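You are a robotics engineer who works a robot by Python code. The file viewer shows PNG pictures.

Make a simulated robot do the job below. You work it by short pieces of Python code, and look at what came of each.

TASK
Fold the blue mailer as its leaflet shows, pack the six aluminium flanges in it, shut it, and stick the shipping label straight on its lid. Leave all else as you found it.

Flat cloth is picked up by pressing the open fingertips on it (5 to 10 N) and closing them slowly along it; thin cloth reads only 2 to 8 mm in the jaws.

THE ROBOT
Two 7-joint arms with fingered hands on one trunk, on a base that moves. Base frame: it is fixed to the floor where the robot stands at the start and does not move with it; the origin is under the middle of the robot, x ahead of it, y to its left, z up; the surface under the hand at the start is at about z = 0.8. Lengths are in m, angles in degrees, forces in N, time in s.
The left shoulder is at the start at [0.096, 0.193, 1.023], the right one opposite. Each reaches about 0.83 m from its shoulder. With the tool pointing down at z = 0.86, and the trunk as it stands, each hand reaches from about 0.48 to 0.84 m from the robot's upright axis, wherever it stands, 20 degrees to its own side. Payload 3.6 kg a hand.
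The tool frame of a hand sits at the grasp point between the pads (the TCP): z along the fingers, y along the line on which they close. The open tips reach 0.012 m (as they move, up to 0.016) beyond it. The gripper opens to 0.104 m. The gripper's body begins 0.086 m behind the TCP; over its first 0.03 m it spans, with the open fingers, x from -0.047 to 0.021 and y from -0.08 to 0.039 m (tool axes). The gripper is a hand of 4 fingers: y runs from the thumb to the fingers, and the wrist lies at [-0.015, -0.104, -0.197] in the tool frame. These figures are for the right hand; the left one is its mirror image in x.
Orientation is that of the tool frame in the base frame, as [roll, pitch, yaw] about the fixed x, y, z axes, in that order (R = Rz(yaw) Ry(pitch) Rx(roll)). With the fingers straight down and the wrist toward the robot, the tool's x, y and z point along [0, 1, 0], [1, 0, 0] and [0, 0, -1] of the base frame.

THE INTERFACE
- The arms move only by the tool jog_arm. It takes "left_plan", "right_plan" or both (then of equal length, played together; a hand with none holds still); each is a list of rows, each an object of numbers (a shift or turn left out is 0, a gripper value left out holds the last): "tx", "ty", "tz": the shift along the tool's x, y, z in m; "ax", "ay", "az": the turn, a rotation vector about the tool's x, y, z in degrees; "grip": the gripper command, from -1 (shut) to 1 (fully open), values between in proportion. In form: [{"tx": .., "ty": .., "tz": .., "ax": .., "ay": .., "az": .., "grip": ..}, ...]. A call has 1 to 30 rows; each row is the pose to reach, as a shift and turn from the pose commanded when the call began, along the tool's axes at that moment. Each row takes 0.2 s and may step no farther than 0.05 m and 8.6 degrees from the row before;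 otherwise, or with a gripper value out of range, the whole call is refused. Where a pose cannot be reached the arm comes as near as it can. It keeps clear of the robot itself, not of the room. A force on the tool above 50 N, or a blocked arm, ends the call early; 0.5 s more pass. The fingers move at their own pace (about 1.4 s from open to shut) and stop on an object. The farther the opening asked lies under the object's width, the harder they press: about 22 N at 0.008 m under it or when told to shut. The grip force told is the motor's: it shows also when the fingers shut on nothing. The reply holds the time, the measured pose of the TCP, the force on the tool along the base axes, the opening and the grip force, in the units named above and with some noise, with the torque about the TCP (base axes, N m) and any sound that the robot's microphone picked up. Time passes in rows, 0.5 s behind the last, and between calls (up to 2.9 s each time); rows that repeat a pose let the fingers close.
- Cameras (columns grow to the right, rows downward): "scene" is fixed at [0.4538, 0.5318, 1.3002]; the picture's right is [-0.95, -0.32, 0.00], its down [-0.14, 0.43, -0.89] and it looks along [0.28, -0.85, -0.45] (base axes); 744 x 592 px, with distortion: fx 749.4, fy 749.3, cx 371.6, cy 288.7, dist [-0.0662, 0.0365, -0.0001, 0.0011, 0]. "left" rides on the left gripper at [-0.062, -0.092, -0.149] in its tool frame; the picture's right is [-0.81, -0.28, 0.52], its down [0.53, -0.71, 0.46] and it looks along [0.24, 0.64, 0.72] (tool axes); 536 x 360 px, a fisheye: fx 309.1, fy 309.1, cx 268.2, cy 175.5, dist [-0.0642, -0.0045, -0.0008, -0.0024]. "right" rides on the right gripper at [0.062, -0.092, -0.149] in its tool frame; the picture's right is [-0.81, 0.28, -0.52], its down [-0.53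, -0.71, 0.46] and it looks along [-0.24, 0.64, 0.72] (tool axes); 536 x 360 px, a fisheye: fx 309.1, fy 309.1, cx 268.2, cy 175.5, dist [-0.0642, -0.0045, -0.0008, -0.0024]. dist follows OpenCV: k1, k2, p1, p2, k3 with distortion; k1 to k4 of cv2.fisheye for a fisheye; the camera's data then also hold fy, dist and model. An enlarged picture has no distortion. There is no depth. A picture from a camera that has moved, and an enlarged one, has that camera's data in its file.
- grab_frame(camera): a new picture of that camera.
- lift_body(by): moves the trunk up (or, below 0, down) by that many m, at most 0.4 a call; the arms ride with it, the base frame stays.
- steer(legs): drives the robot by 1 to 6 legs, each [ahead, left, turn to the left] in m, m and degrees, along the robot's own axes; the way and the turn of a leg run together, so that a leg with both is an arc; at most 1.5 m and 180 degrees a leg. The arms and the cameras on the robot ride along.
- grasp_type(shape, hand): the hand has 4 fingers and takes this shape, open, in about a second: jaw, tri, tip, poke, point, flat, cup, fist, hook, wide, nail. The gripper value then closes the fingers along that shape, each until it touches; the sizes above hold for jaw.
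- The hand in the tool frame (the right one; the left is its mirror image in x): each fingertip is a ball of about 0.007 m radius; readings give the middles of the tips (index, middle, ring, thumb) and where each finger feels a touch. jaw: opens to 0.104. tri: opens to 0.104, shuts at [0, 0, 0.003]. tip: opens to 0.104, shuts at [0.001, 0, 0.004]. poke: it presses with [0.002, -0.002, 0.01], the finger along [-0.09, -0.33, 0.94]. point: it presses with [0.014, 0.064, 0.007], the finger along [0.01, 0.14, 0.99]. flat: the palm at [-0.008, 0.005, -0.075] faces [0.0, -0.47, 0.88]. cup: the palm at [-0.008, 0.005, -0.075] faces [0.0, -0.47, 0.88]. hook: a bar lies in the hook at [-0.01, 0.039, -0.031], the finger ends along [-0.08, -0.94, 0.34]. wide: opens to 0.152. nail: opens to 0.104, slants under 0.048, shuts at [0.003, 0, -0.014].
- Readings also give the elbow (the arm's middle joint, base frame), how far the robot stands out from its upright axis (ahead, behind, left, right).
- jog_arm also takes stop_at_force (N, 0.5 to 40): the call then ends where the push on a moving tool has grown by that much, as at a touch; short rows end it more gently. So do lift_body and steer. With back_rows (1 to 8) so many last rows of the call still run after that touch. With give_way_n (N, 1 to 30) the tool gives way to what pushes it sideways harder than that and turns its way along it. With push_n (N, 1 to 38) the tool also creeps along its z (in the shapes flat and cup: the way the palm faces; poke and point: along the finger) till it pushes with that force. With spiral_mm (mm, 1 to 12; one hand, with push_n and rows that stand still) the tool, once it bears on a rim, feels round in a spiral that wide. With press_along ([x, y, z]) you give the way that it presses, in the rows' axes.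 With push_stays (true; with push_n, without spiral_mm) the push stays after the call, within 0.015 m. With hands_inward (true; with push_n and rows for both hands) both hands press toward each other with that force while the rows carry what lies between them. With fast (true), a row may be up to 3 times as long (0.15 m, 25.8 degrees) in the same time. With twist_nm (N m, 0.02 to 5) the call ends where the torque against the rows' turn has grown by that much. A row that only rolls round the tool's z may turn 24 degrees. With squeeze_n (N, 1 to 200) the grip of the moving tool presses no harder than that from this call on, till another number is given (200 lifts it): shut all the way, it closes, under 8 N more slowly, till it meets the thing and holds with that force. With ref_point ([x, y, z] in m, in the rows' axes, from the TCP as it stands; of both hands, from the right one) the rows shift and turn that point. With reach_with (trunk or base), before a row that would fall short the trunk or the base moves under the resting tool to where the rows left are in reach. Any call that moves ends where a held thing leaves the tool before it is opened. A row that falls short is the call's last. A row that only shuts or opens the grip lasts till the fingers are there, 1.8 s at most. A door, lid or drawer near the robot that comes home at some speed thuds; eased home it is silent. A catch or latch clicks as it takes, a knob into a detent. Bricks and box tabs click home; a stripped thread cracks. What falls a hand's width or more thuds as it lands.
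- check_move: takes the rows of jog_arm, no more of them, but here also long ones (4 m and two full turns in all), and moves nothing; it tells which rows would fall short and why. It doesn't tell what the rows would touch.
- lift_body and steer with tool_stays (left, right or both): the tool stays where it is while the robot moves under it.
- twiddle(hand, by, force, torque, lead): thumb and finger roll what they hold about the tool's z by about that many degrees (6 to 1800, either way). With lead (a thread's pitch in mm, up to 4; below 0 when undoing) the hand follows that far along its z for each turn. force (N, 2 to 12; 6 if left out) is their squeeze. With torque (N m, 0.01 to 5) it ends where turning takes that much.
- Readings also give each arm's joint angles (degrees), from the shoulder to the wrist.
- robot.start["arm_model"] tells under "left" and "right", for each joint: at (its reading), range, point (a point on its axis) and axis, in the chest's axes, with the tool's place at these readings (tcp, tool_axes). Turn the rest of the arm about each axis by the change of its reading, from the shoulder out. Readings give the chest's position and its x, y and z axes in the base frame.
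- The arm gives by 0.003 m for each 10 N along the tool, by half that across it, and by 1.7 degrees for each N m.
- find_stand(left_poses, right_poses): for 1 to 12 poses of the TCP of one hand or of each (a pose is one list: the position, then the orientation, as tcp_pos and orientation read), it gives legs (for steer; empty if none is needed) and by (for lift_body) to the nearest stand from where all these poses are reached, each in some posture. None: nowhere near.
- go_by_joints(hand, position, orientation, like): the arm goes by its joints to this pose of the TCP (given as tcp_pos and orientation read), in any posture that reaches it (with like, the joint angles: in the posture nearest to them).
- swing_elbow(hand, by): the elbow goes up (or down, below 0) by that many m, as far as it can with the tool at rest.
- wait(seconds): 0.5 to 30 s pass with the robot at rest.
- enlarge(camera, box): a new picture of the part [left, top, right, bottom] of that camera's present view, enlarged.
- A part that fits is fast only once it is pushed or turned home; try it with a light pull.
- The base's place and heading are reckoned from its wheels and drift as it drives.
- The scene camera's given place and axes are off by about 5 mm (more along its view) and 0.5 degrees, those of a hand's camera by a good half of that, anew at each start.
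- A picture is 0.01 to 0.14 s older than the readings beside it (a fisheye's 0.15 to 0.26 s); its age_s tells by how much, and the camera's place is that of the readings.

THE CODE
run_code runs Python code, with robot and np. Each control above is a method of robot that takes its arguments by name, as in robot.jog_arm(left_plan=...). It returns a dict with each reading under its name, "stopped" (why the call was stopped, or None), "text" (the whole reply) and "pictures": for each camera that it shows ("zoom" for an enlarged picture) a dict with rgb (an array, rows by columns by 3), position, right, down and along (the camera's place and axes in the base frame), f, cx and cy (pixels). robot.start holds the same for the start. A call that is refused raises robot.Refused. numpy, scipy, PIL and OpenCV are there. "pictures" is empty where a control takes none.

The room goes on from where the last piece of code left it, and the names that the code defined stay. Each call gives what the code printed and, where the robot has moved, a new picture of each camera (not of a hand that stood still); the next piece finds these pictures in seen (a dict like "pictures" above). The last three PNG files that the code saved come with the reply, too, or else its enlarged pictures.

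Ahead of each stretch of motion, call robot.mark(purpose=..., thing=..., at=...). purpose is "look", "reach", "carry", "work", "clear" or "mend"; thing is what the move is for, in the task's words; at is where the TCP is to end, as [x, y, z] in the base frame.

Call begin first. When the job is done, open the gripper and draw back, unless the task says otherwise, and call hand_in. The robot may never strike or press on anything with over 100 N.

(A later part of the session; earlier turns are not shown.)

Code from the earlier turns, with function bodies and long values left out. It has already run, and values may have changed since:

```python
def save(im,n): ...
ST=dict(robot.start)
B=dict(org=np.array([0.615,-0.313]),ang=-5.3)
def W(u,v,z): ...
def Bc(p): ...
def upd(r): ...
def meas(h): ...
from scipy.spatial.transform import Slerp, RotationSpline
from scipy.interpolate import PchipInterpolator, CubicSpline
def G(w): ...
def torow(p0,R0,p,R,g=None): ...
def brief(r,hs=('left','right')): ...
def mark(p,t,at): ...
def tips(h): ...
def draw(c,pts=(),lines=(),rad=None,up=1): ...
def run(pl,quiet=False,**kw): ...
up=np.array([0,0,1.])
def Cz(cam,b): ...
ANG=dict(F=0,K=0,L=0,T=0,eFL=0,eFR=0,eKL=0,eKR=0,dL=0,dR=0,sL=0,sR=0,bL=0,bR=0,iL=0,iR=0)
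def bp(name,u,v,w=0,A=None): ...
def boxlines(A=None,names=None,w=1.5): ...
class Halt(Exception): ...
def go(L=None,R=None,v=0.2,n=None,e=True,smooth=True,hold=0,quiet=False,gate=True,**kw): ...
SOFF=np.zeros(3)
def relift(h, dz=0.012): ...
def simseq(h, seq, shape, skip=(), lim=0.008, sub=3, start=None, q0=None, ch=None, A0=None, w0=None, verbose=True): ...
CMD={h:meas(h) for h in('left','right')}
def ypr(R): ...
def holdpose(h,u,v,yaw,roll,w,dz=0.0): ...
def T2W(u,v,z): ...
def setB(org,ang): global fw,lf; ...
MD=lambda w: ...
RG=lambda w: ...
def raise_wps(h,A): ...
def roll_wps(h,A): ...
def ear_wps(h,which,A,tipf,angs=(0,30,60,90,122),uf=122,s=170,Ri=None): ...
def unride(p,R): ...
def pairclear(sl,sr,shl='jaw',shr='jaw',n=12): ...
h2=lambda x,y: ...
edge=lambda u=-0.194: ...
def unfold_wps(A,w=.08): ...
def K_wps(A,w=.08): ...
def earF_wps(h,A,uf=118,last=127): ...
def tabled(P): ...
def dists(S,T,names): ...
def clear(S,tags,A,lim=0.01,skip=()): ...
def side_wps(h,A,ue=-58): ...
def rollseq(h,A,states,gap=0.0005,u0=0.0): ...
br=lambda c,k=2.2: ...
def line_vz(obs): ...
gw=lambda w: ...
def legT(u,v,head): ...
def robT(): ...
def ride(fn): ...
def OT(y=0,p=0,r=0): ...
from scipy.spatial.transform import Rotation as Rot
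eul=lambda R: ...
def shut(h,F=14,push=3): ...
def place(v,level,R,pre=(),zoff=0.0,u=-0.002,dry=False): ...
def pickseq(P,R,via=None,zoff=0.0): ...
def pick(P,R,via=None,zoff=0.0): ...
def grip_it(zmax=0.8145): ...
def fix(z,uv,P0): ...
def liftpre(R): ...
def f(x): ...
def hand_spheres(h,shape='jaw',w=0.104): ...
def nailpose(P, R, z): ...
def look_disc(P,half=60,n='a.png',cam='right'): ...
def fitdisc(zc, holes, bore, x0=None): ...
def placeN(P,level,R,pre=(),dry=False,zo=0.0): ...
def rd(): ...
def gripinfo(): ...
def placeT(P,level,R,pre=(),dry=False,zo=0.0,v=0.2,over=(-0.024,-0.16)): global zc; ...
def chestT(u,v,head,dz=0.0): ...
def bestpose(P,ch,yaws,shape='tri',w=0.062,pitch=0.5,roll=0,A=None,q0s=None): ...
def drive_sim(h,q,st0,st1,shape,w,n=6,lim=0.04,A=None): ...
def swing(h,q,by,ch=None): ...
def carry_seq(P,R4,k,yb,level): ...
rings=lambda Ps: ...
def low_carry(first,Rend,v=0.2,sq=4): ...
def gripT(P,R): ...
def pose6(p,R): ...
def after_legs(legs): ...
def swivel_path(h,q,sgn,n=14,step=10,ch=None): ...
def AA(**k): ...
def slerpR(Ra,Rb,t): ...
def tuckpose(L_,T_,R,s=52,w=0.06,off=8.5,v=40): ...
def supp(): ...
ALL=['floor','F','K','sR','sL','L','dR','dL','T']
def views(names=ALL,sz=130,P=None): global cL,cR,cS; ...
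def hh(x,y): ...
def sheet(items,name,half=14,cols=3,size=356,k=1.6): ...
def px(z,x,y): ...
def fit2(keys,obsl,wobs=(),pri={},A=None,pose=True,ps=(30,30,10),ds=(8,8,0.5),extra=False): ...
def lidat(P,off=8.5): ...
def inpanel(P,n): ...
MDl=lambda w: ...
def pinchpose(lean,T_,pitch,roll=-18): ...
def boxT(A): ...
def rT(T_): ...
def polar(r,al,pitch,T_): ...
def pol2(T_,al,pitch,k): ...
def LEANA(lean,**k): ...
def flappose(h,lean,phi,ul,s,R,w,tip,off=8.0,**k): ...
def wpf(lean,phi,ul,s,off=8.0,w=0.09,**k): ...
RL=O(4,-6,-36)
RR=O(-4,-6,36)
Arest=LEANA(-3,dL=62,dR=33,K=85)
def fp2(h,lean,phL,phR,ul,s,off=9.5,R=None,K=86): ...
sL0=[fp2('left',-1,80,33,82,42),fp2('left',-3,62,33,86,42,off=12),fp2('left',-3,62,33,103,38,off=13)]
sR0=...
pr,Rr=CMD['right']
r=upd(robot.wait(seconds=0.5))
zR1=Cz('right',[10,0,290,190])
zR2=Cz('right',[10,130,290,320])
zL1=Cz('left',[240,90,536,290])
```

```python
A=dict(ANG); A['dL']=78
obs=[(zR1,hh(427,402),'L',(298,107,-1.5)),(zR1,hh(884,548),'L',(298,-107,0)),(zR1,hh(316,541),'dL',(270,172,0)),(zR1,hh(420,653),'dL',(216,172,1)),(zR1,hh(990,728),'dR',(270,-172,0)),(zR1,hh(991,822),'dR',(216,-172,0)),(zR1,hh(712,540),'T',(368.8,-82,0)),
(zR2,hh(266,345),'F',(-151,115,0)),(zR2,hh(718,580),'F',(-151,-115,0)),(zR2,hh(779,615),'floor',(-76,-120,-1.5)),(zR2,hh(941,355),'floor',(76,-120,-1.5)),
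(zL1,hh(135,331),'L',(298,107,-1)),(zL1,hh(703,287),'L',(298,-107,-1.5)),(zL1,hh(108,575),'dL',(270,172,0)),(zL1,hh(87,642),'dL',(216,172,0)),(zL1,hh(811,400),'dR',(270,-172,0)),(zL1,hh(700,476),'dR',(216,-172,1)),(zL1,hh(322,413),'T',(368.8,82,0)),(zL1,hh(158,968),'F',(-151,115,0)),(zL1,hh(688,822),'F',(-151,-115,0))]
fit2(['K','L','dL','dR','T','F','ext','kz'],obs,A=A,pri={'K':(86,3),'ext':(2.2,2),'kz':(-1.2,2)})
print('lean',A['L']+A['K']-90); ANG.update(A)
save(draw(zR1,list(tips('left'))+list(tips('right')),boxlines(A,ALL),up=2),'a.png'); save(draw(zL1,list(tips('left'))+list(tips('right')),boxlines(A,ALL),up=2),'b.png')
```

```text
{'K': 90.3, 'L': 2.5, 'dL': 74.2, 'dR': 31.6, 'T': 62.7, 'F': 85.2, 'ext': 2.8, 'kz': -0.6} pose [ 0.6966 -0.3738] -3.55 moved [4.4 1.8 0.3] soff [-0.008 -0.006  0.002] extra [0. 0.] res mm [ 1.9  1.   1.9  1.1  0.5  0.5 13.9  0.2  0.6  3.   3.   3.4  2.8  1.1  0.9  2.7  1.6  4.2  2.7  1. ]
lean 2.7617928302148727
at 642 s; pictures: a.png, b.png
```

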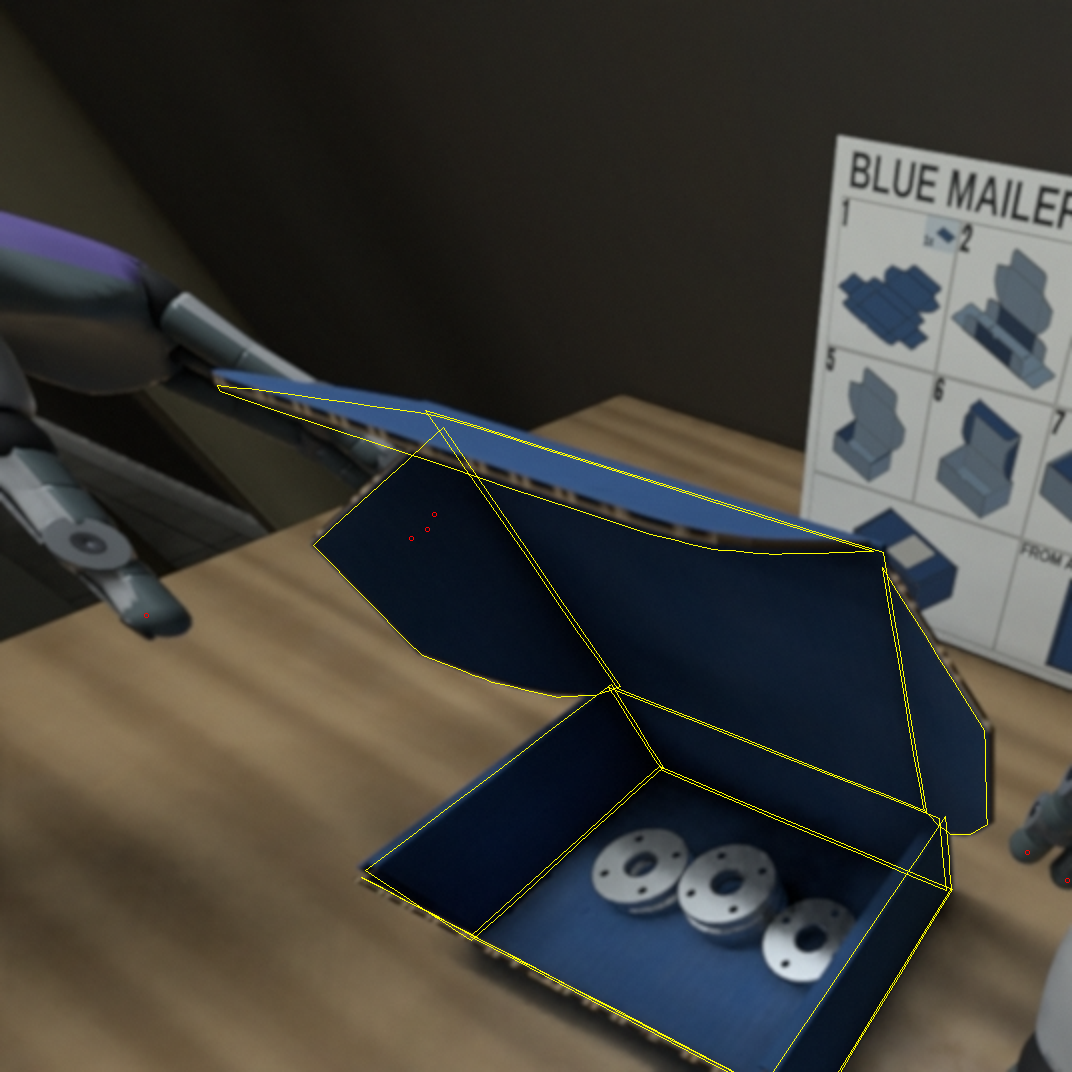

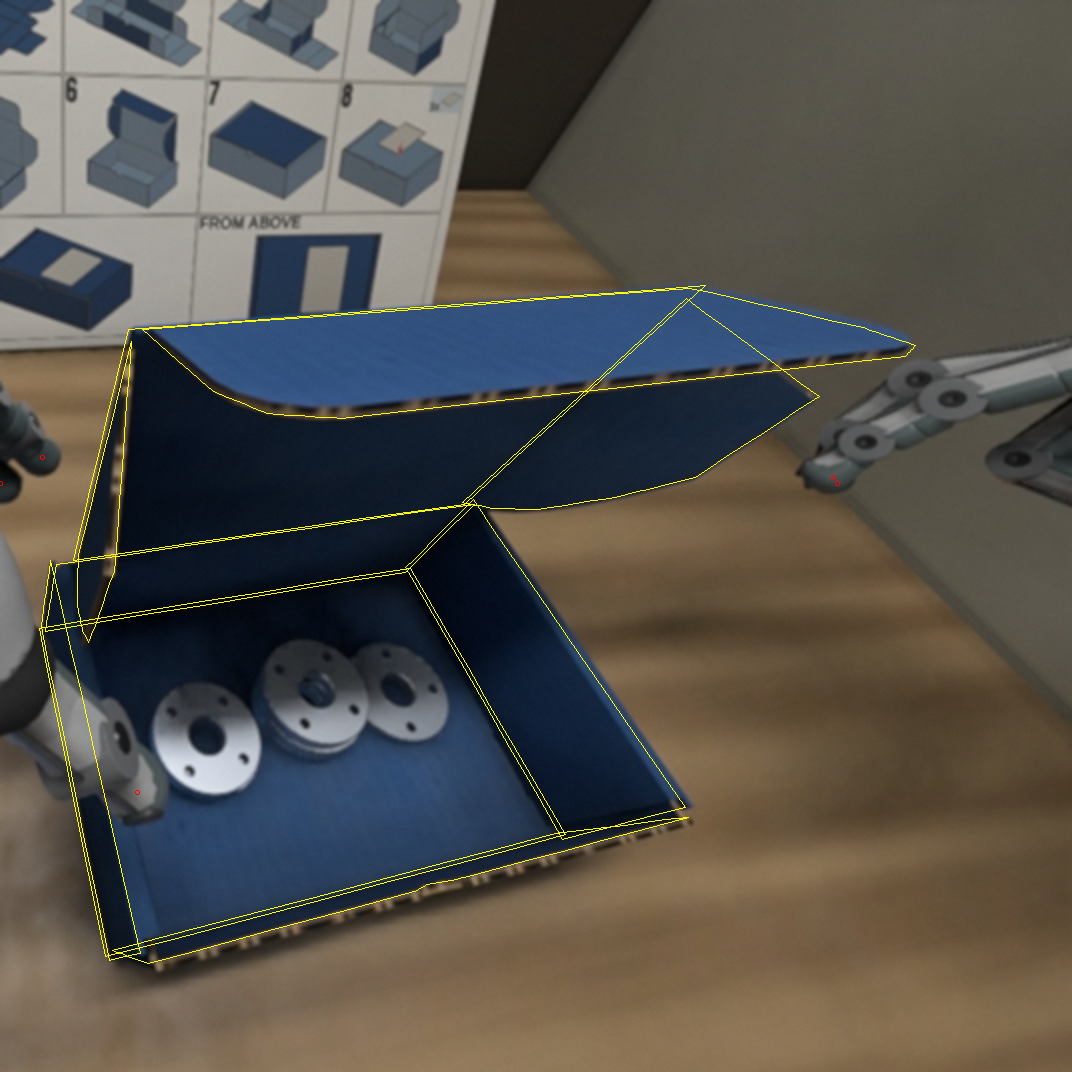

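```python
print(ST['right_fingertips'],ST['left_fingertips'])
TIP={'left':np.array(ST['left_fingertips'][0]),'right':np.array(ST['right_fingertips'][0])}
def fp2(h,lean,phL,phR,ul,s,off=9.5,R=None,K=90):
    pn='dL' if h=='left' else 'dR'; sg=1 if h=='left' else -1; A=AA(K=K,L=lean+90-K,dL=phL,dR=phR); R=(RL if h=='left' else RR) if R is None else R
    return (bp(pn,151.5+ul,sg*(106+s),-off,A)-R@TIP[h],R,0.09,A)
Arest=dict(ANG)
print('left tip now',inpanel(tips('left')[0],'dL'))
sR1=[(W(0.004,-0.192,0.980),slerpR(CMD['right'][1],RR,.8),.09,Arest),fp2('right',3,74,32,102,52,off=17),fp2('right',3,74,32,102,44,off=12)]
sL1=[fp2('left',3,74,32,102,33,off=12)]
stA=[(3,76,34,44,33),(5,83,45,42,33),(6,90,58,40,32),(4,91,75,37,32),(3,91,90,36,32)]
sRA=[fp2('right',l,a,b,102,sr) for l,a,b,sr,sl in stA]; sLA=[fp2('left',l,a,b,102,sl) for l,a,b,sr,sl in stA]
stB=[(l,102-2*l/58) for l in(10,20,30,40,50,58)]
sRB=[fp2('right',l,91,91,ul,36) for l,ul in stB]; sLB=[fp2('left',l,91,91,ul,32) for l,ul in stB]
for x in sR1+sRA: print(Bc(x[0]).round(3),end=' ')
print()
for by in(0,-0.07):
    q0=swing('right',np.array(ST['right_joint angles'],float),by)
    q,_,_=simseq('right',sR1,'tri',q0=q0,lim=0.01); q2,_,_=simseq('right',sRA,'tri',start=sR1[-1][:2],q0=q); q3,_,_=simseq('right',sRB,'tri',start=sRA[-1][:2],q0=q2,A0=sRA[-1][3])
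ql,_,_=simseq('left',sL1+sLA,'jaw'); ql3,_,_=simseq('left',sLB,'jaw',start=sLA[-1][:2],q0=ql,A0=sLA[-1][3])
print(pairclear(sL1+sLA+sLB,sR1+sRA+sRB,'jaw','tri'))
```

```text
[[0.0093, 0.0519, 0.0038], [-0.009, 0.0523, 0.0047], [-0.0245, -0.0068, -0.0562], [0.0004, -0.0532, 0.0024]] [[-0.0059, 0.0515, 0.0042], [0.011, 0.0524, 0.004], [0.027, 0.0516, 0.001], [-0.0006, -0.0534, 0.002]]
left tip now [255.8 126.6 -21.2]
[ 0.004 -0.192  0.98 ] [ 0.005 -0.165  0.983] [ 0.005 -0.156  0.983] [ 0.001 -0.154  0.983] [-0.008 -0.148  0.981] [-0.016 -0.141  0.98 ] [-0.017 -0.131  0.981] [-0.018 -0.121  0.982] 
right ikerr 0.0000 [91, 65, -46, 89, 94, -64, 32] {'index/dR': (4, 3.0), 'middle/dR': (10, 3.0)}
right ikerr 0.0000 [89, 67, -47, 99, 91, -61, 41] {'index/dR': (1, 2.7), 'middle/dR': (8, 1.0)}
right ikerr 0.0000 [74, 80, -51, 113, 90, -42, 42] {'index/dR': (2, 0.3)}
right ikerr 0.0000 [75, 47, -10, 89, 74, -85, 30] {'index/dR': (4, 3.0), 'middle/dR': (10, 3.0)}
right ikerr 0.0000 [70, 48, -9, 99, 73, -85, 38] {'index/dR': (1, 2.7), 'middle/dR': (8, 1.0)}
right ikerr 0.0000 [44, 51, 2, 113, 73, -75, 36] {'index/dR': (2, 0.3)}
left ikerr 0.0000 [119, 40, -85, 110, 62, -58, 98] {'index/dL': (1, 3.7)}
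left ikerr 0.0000 [110, 43, -89, 124, 43, -59, 111] {'index/dL': (2, 0.3)}
[309, 303, 294, 288, 267, 248, 231, 218, 217, 216, 215, 215]
at 642 s; pictures: none, as the robot has not moved
```

```python
mark('reach','dust flaps of the blue mailer',sR1[-1][0])
r=upd(robot.swing_elbow(hand='right',by=-0.06)); brief(r,['right'])
print((meas('right')[0]-CMD['right'][0]).round(4))
r=go(L=[x[:2] for x in sL1],R=[x[:2] for x in sR1],v=0.08)
views()
for h,pn in(('left','dL'),('right','dR')): print([inpanel(t,pn) for t in tips(h)[:2]])
```

```text
R uvz [ -34.5 -204.1  969.6] ypr [ 7.7 -6.8 27.4] F [ 0.9  0.3 -0.2] w 0.0874 gf 0.0 q [76, 57, -16, 85, 85, -87, 12] elb [-0.36 -0.31  1.02]
  t | 642.9
[ 0.0002  0.     -0.0003]
L uvz [-11.5 131.3 984.4] ypr [  3.6  -5.8 -36.2] F [ 0.  -0.5 -0.5] w 0.0915 gf 0.1 q [119, 42, -84, 110, 62, -57, 96] elb [-0.23  0.52  1.12]
R uvz [   5.4 -157.9  983.3] ypr [-4.2 -5.7 35.9] F [-0.3  0.7 -0.4] w 0.0874 gf 0.1 q [76, 52, -16, 89, 79, -80, 31] elb [-0.35 -0.29  1.01]
  t | 645.4 | left joints allow a turn about the tool's z of: [40.0, -130.0] | right joints allow a turn about the tool's z of: [120.0, -80.0]
[array([253.8, 141.1, -12.2]), array([244. , 146.2, -25.1])]
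[array([ 254.2, -151.7,  -13.2]), array([ 242.9, -165.1,  -18.7])]
at 645 s; pictures: scene, right, left, a.png, b.png, c.png
```

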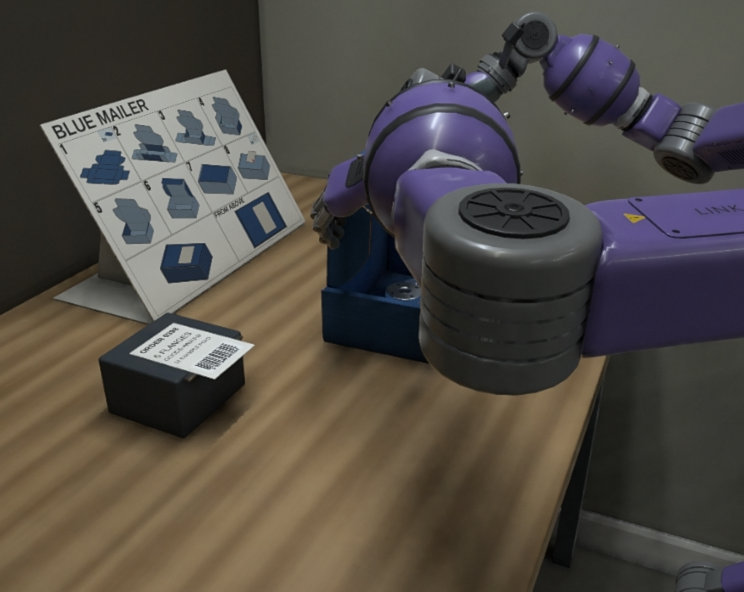

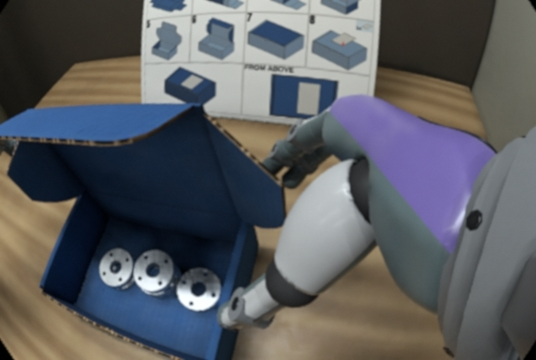

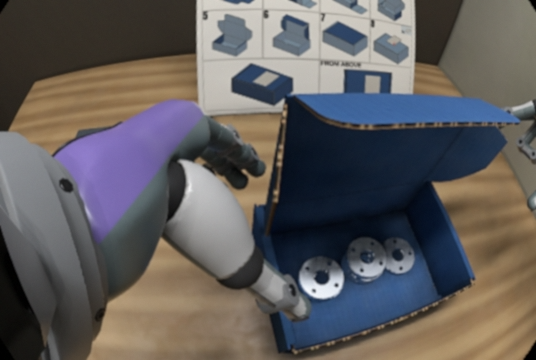

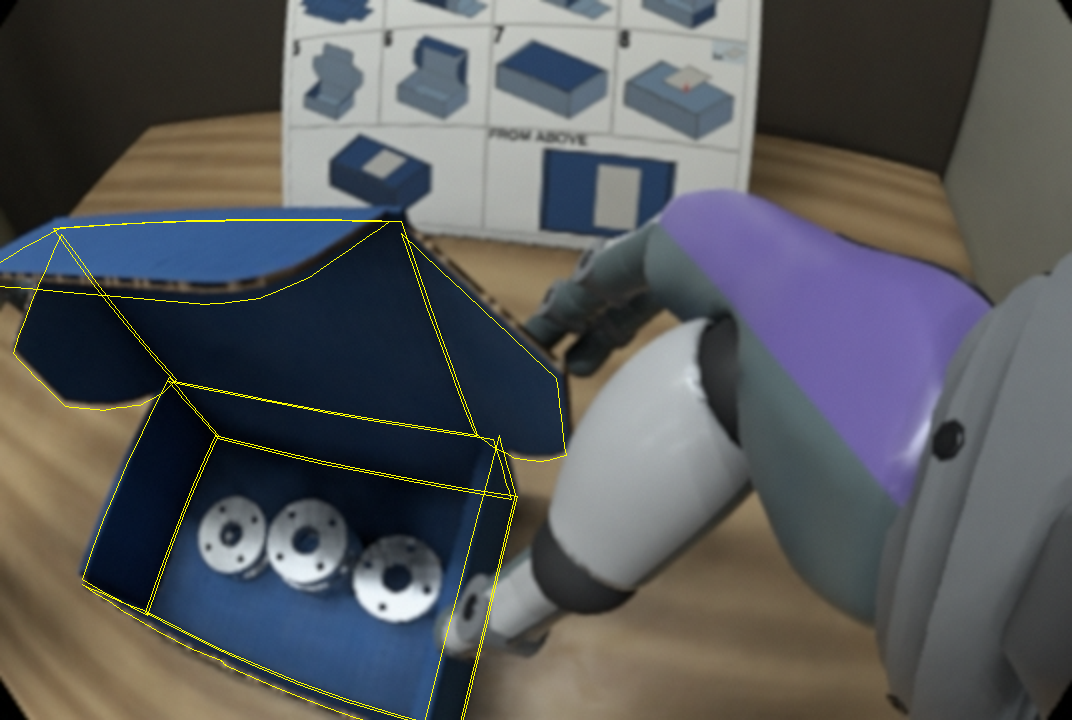

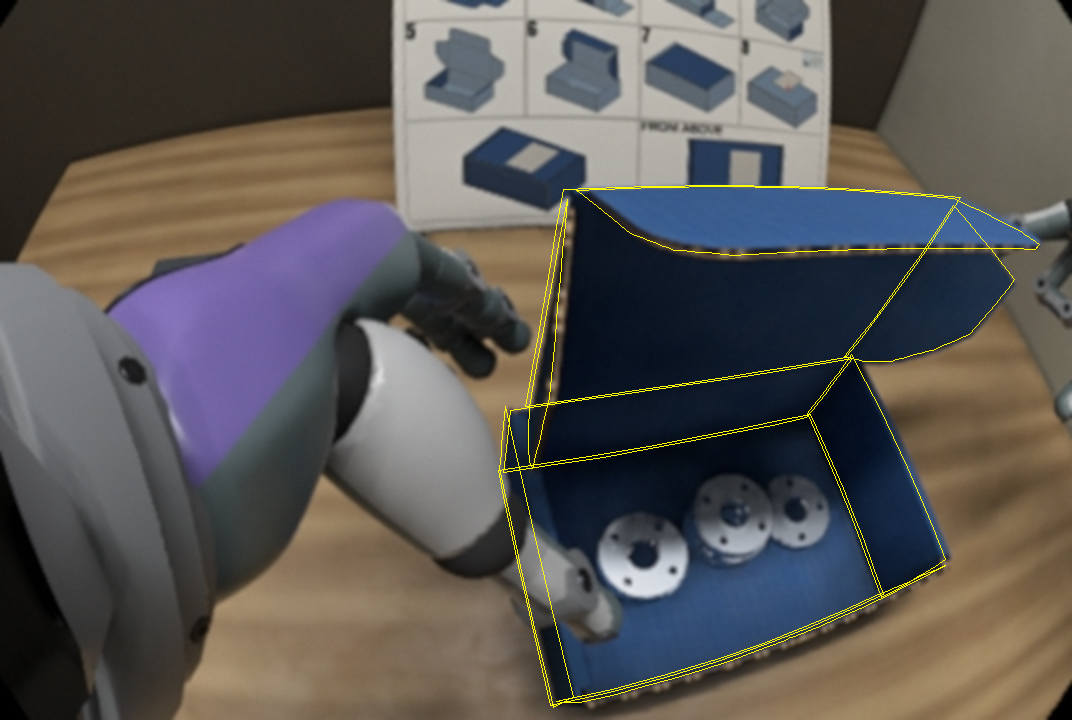

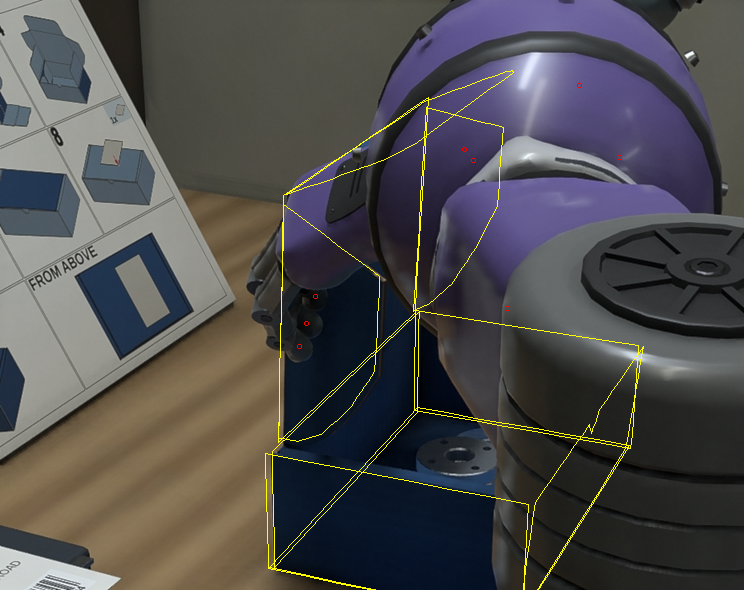

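```python
def rows2(h,seq,ks,e=True):
    P=np.array([CMD[h][0]]+[x[0] for x in seq]); rot=Rot.from_matrix(np.array([CMD[h][1]]+[x[1] for x in seq])); s=np.r_[0,np.cumsum(ks)].astype(float); n=int(s[-1])
    ss=np.arange(1,n+1,dtype=float); fp=PchipInterpolator(s,P,axis=0); fr=Slerp(s,rot)
    return [torow(CMD[h][0],CMD[h][1],fp(x),fr(x).as_matrix(),None) for x in ss]
def go2(sl,sr,ks,**kw):
    pl={'left_plan':rows2('left',sl,ks),'right_plan':rows2('right',sr,ks)}
    t=robot.check_move(**pl)['text']
    if 'every row is in reach' not in t: raise Halt(t)
    return run(pl,**kw)
mark('work','dust flaps of the blue mailer',sRA[2][0])
r=go2(sLA[:3],sRA[:3],[1,2,2])
ANG.update(sRA[2][3]); views()
for h,pn in(('left','dL'),('right','dR')): print([inpanel(t,pn) for t in tips(h)[:2]])
```

```text
L uvz [-19.6 120.2 983.6] ypr [  3.8  -5.7 -36.2] F [-0.5  1.5  1. ] w 0.0924 gf 0.1 q [119, 40, -84, 112, 61, -59, 99] elb [-0.22  0.51  1.12]
R uvz [ -16.6 -144.3  981.3] ypr [-4.5 -6.2 35.9] F [ 0.3 -1.2  0.2] w 0.0891 gf 0.0 q [72, 54, -14, 96, 79, -79, 36] elb [-0.36 -0.3   1.  ]
  t | 646.9 | left_touch: [[-0.0093, 0.0508, 0.0077], -, -, -] | right_touch: [[0.0105, 0.0488, 0.0071], -, -, -] | left joints allow a turn about the tool's z of: [40.0, -140.0] | right joints allow a turn about the tool's z of: [130.0, -100.0]
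[array([254.1, 138. , -10.7]), array([245.8, 141. , -24.1])]
[array([ 254.1, -148.1,  -13.7]), array([ 243.5, -158.2,  -22.6])]
at 647 s; pictures: scene, right, left, a.png, b.png, c.png
```

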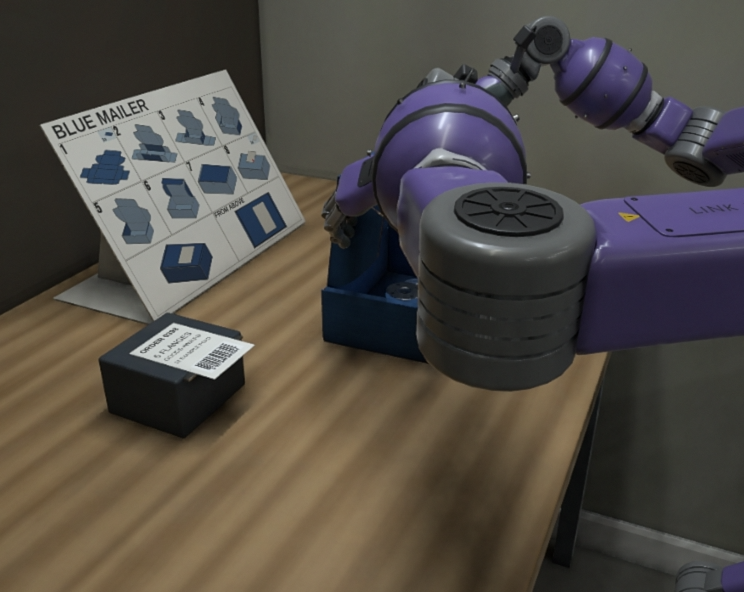

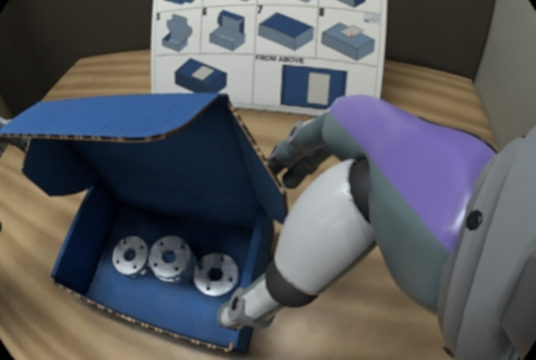

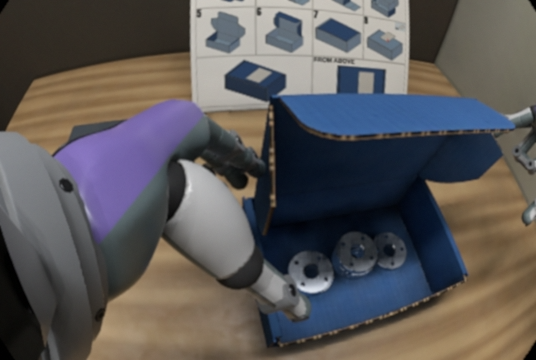

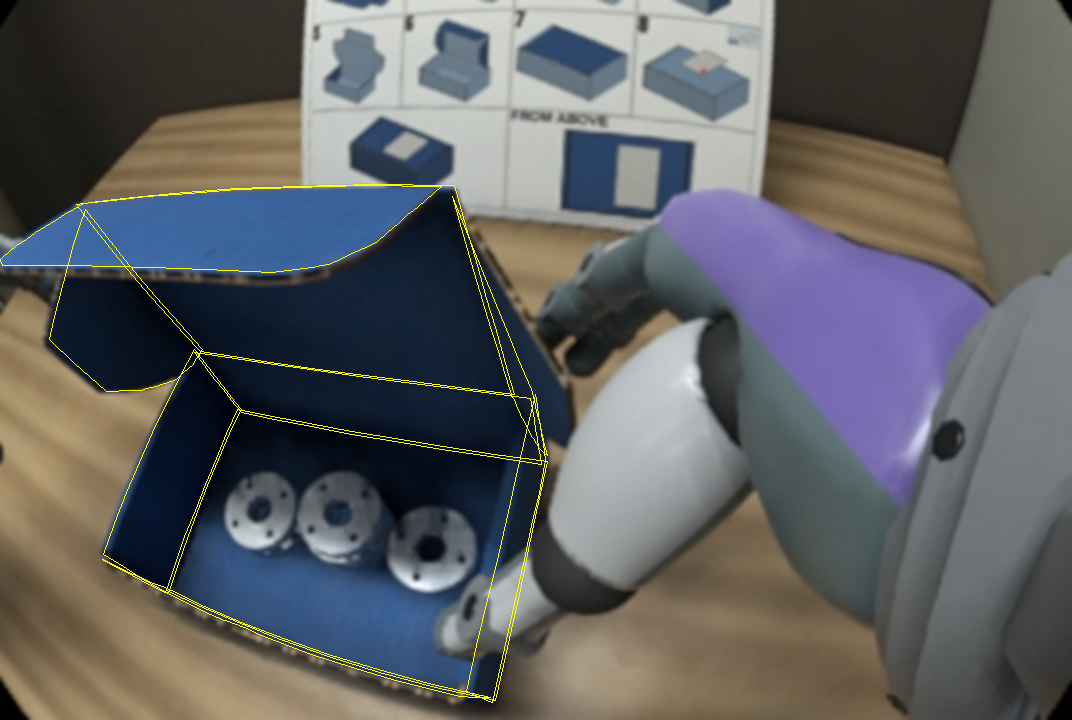

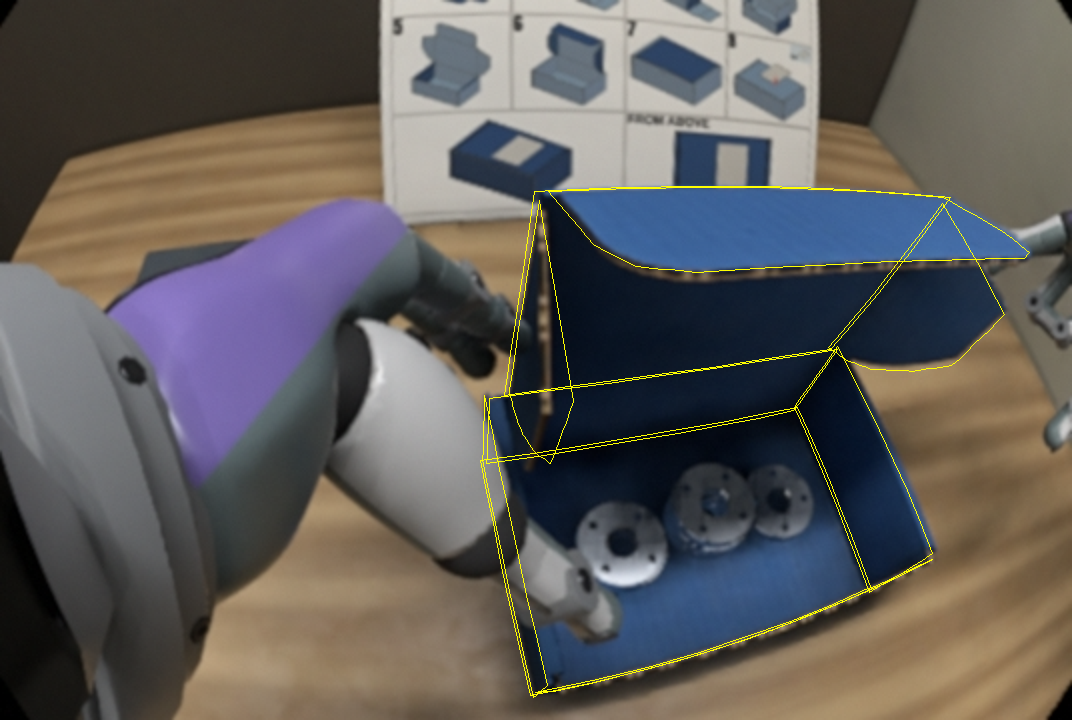

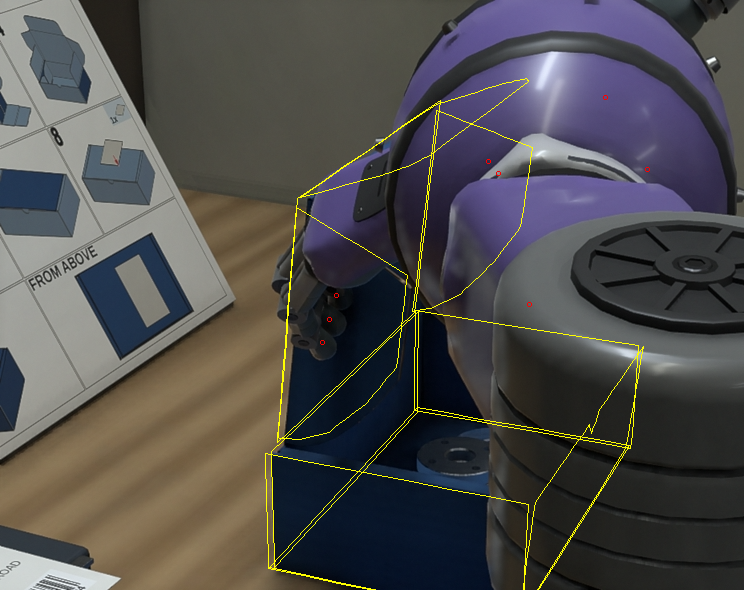

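```python
stA2=[(6,90,68,39,32),(5,91,80,37,32),(4,91,90,36,32)]
sRA2=[fp2('right',l,a,b,102,sr,off=7.5) for l,a,b,sr,sl in stA2]; sLA2=[fp2('left',l,a,b,102,sl,off=7.0) for l,a,b,sr,sl in stA2]
mark('work','dust flaps of the blue mailer',sRA2[-1][0])
r=go2(sLA2,sRA2,[2,2,2])
ANG.update(sRA2[-1][3]); views()
for h,pn in(('left','dL'),('right','dR')): print([inpanel(t,pn) for t in tips(h)[:2]])
```

```text
L uvz [-15.6 118.4 984.9] ypr [  4.   -5.7 -36.2] F [ 0.3  3.4 -0.7] w 0.0921 gf 0.2 q [119, 40, -84, 111, 61, -59, 99] elb [-0.22  0.5   1.12]
R uvz [ -19.2 -121.3  981.6] ypr [-4.7 -6.6 36. ] F [ 1.1 -3.9 -0.7] w 0.088 gf 0.0 q [72, 53, -15, 100, 77, -80, 40] elb [-0.36 -0.29  1.  ]
  t | 648.9 | left_touch: [[-0.0089, 0.0584, 0.0106], -, -, -] | right_touch: [[0.0122, 0.0538, 0.0083], -, -, -] | left joints allow a turn about the tool's z of: [40.0, -140.0] | right joints allow a turn about the tool's z of: [140.0, -100.0]
[array([254.4, 137.7, -10.4]), array([245.6, 140. , -23.1])]
[array([ 253.3, -141.1,   -9.4]), array([ 242.4, -144.4,  -24. ])]
at 649 s; pictures: scene, right, left, a.png, b.png, c.png
```

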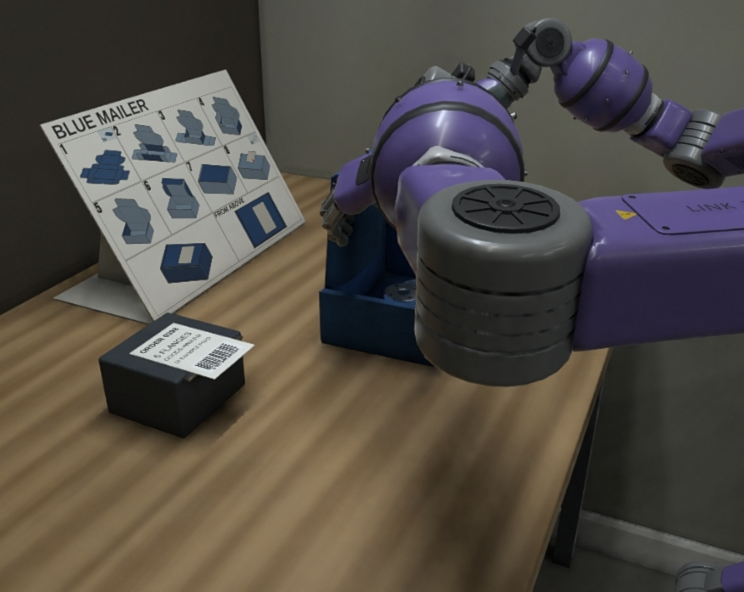

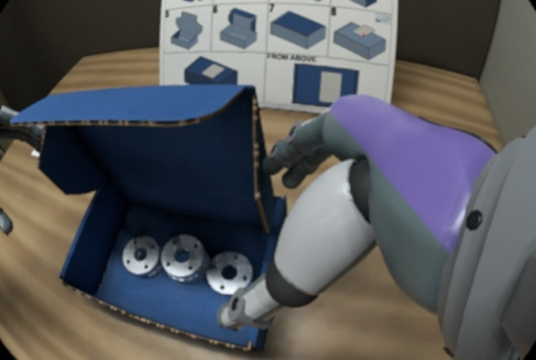

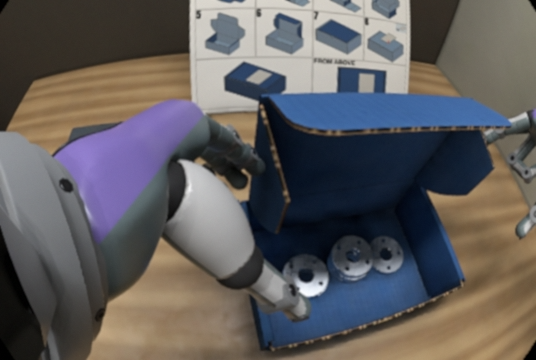

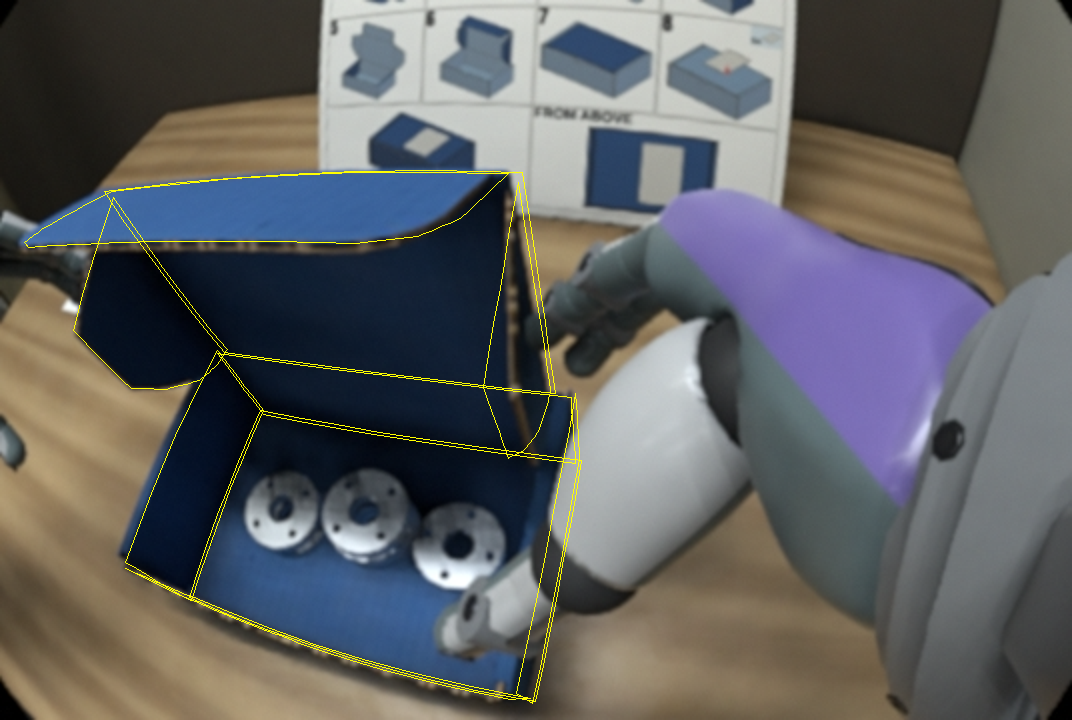

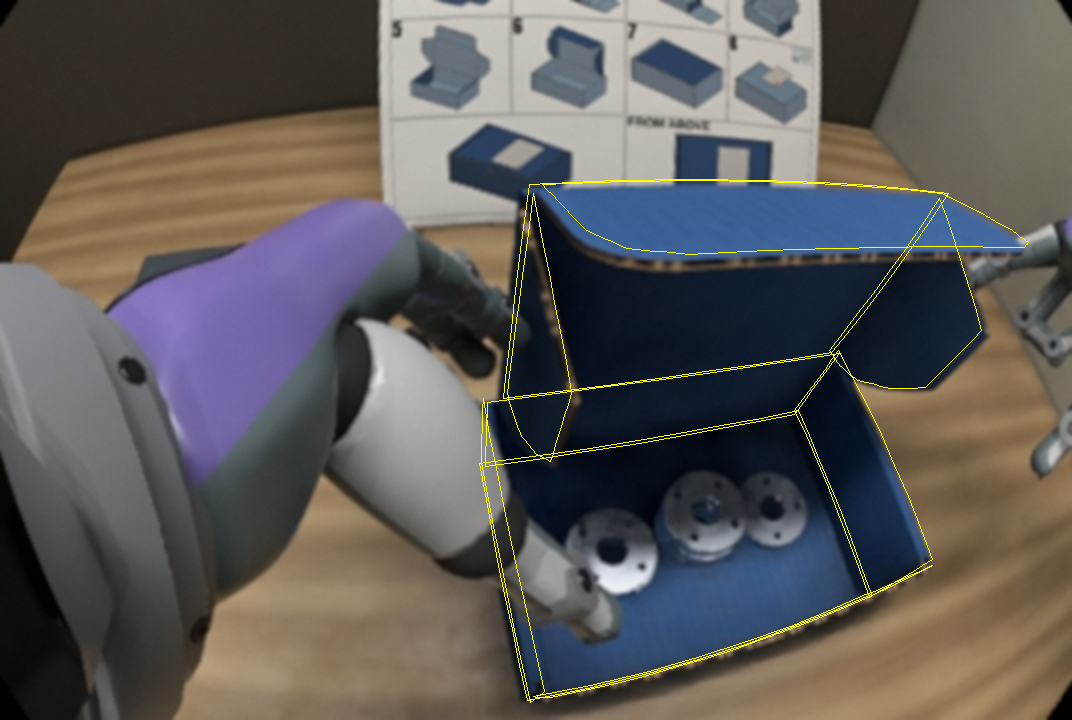

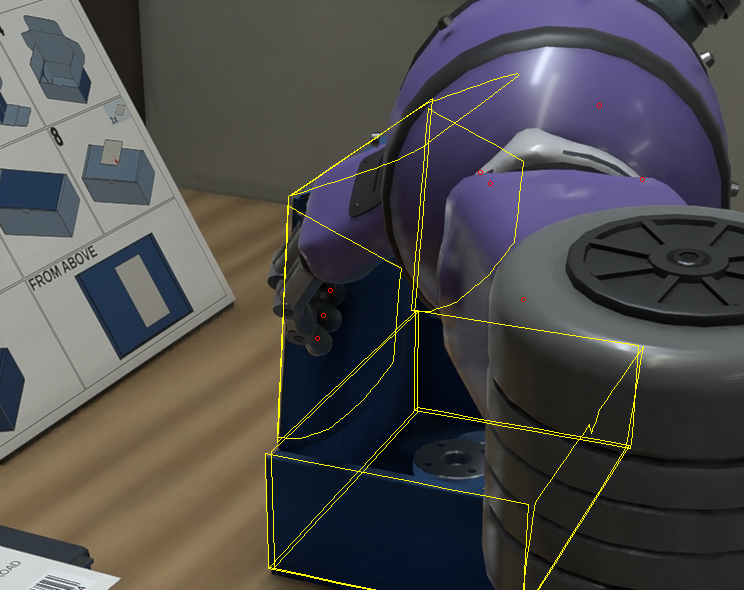

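```python
zR1=Cz('right',[40,70,320,359]); zL1=Cz('left',[230,80,510,359])
save(draw(zR1,[],[],up=2),'a.png'); save(draw(zL1,[],[],up=2),'b.png')
```

```text
at 649 s; pictures: a.png, b.png
```

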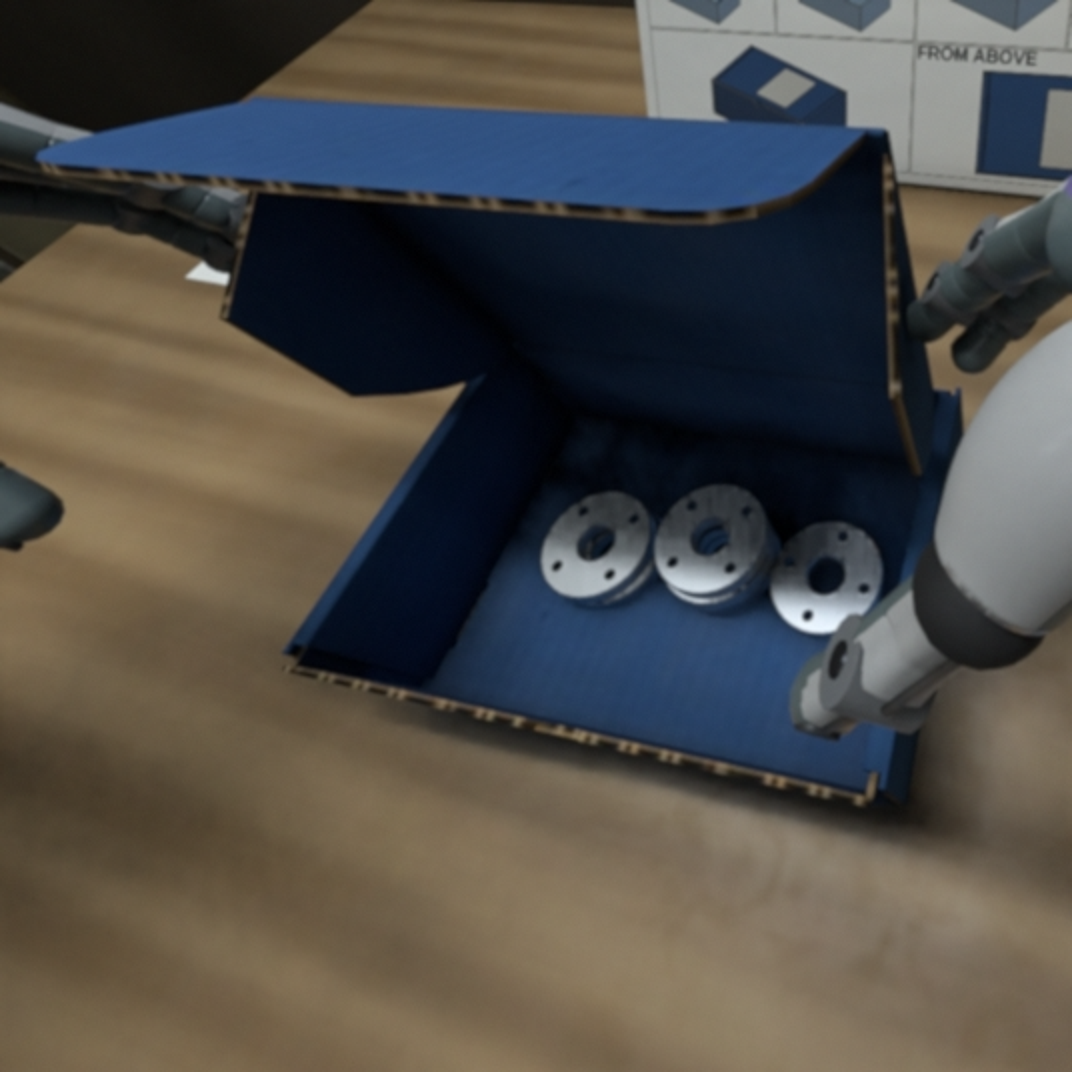

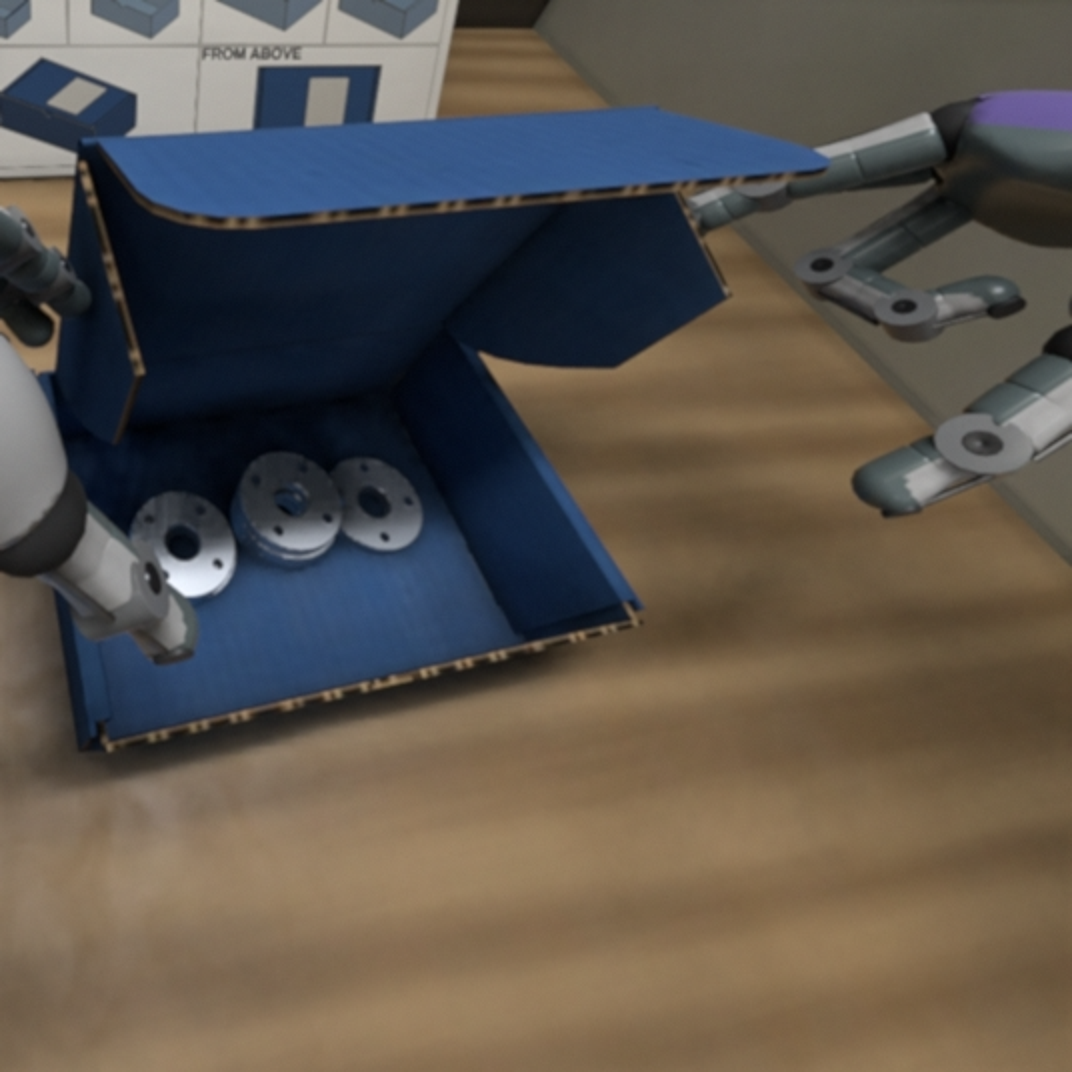

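```python
oR=[(zR1,hh(250,99),'L',(298,107,-1.5)),(zR1,hh(885,131),'L',(298,-107,-1)),(zR1,hh(225,318),'dL',(270,172,0)),(zR1,hh(353,395),'dL',(216,172,1.5)),(zR1,hh(896,396),'dR',(270,-172,0)),(zR1,hh(918,473),'dR',(216,-172,0)),(zR1,hh(712,217),'T',(368.8,-82,0)),(zR1,hh(288,668),'F',(-151,115,0)),(zR1,hh(868,800),'F',(-151,-115,0)),(zR1,hh(906,803),'floor',(-76,-120,-1.5)),(zR1,hh(958,390),'sR',(76,-193,-1))]
oL=[(zL1,hh(82,140),'L',(298,107,-1)),(zL1,hh(656,106),'L',(298,-107,-1.5)),(zL1,hh(139,374),'dL',(270,172,0)),(zL1,hh(116,442),'dL',(216,172,0)),(zL1,hh(728,294),'dR',(270,-172,0)),(zL1,hh(617,366),'dR',(216,-172,1.5)),(zL1,hh(232,222),'T',(368.8,82,0)),(zL1,hh(107,747),'F',(-151,115,0)),(zL1,hh(641,622),'F',(-151,-115,0)),(zL1,hh(80,750),'floor',(-76,120,-1.5))]
b0=(B['org'].copy(),B['ang'])
for o in(oR,oL,oR+oL):
    setB(*b0); A=dict(ANG); fit2(['K','L','dL','dR','T','F','ext','kz'],o,A=A,pri={'K':(88,3),'ext':(2.5,1.5),'kz':(-1,1.5),'F':(85,2)}); print(' lean',round(A['L']+A['K']-90,1))
ANG.update(A)
for h,pn in(('left','dL'),('right','dR')): print(inpanel(tips(h)[0],pn),inpanel(CMD[h][0]+CMD[h][1]@TIP[h],pn))
```

```text
{'K': 89.8, 'L': 5.7, 'dL': 96.3, 'dR': 78.1, 'T': 61.7, 'F': 85.5, 'ext': 2.9, 'kz': -0.6} pose [ 0.6976 -0.3689] -3.75 moved [ 1.   4.9 -0.2] soff [-0.008 -0.006  0.002] extra [0. 0.] res mm [1.7 0.2 1.3 1.3 0.5 0.7 7.6 0.9 0.2 1.6 1.2]
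 lean 5.5
{'K': 89.2, 'L': 6.2, 'dL': 96.1, 'dR': 77.6, 'T': 61.4, 'F': 85.7, 'ext': 1.4, 'kz': -2.1} pose [ 0.6964 -0.3711] -3.85 moved [-0.2  2.7 -0.3] soff [-0.008 -0.006  0.002] extra [0. 0.] res mm [0.6 0.7 0.4 0.5 1.3 0.9 5.  0.5 1.9 2.2]
 lean 5.4
{'K': 90.4, 'L': 4.8, 'dL': 97.0, 'dR': 78.6, 'T': 62.0, 'F': 85.6, 'ext': 2.6, 'kz': -1.0} pose [ 0.6971 -0.3694] -3.65 moved [ 0.5  4.4 -0.1] soff [-0.008 -0.006  0.002] extra [0. 0.] res mm [2.1 1.  1.1 2.5 0.1 0.3 7.1 0.9 0.9 2.2 1.6 2.5 1.7 0.9 0.7 1.7 1.1 4.2 1.9 1.2 3.6]
 lean 5.2
[255.7 134.7  -9.1] [254.8 135.3  -5.7]
[ 254.6 -140.5   -7. ] [ 254.8 -141.    -5. ]
at 649 s; pictures: none, as the robot has not moved
```

```python
def both(st,sl=29.3,sr=35,ol=5.7,orr=5.0):
    return [fp2('left',l,a,b,ul,sl,off=ol,K=90.4) for l,a,b,ul in st],[fp2('right',l,a,b,ul,sr,off=orr,K=90.4) for l,a,b,ul in st]
sl,sr=both([(7,97,85,103),(10,96.5,91,102.5),(16,96,92,102)])
mark('work','lid and dust flaps of the blue mailer',sr[-1][0])
r=go2(sl,sr,[2,2,2])
ANG.update(sr[-1][3]); views()
for h,pn in(('left','dL'),('right','dR')): print([inpanel(t,pn) for t in tips(h)[:1]])
```

```text
L uvz [-34.4 113.4 975.6] ypr [  4.   -5.6 -36.2] F [0.9 2.5 0.1] w 0.0912 gf 0.1 q [117, 41, -84, 116, 58, -60, 102] elb [-0.23  0.51  1.12]
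R uvz [ -38.4 -117.8  972.3] ypr [-4.7 -5.8 36. ] F [-0.2 -3.5  0.4] w 0.0888 gf 0.2 q [66, 55, -13, 106, 77, -77, 42] elb [-0.38 -0.31  1.  ]
  t | 650.7 | left_touch: [[-0.0093, 0.0575, 0.0103], -, -, -] | right_touch: [[0.0131, 0.0566, 0.0105], -, -, -] | left joints allow a turn about the tool's z of: [40.0, -140.0] | right joints allow a turn about the tool's z of: [150.0, -110.0]
[array([258.5, 135.1,  -6.3])]
[array([ 255.8, -138.5,   -7.2])]
at 651 s; pictures: scene, right, left, a.png, b.png, c.png
```

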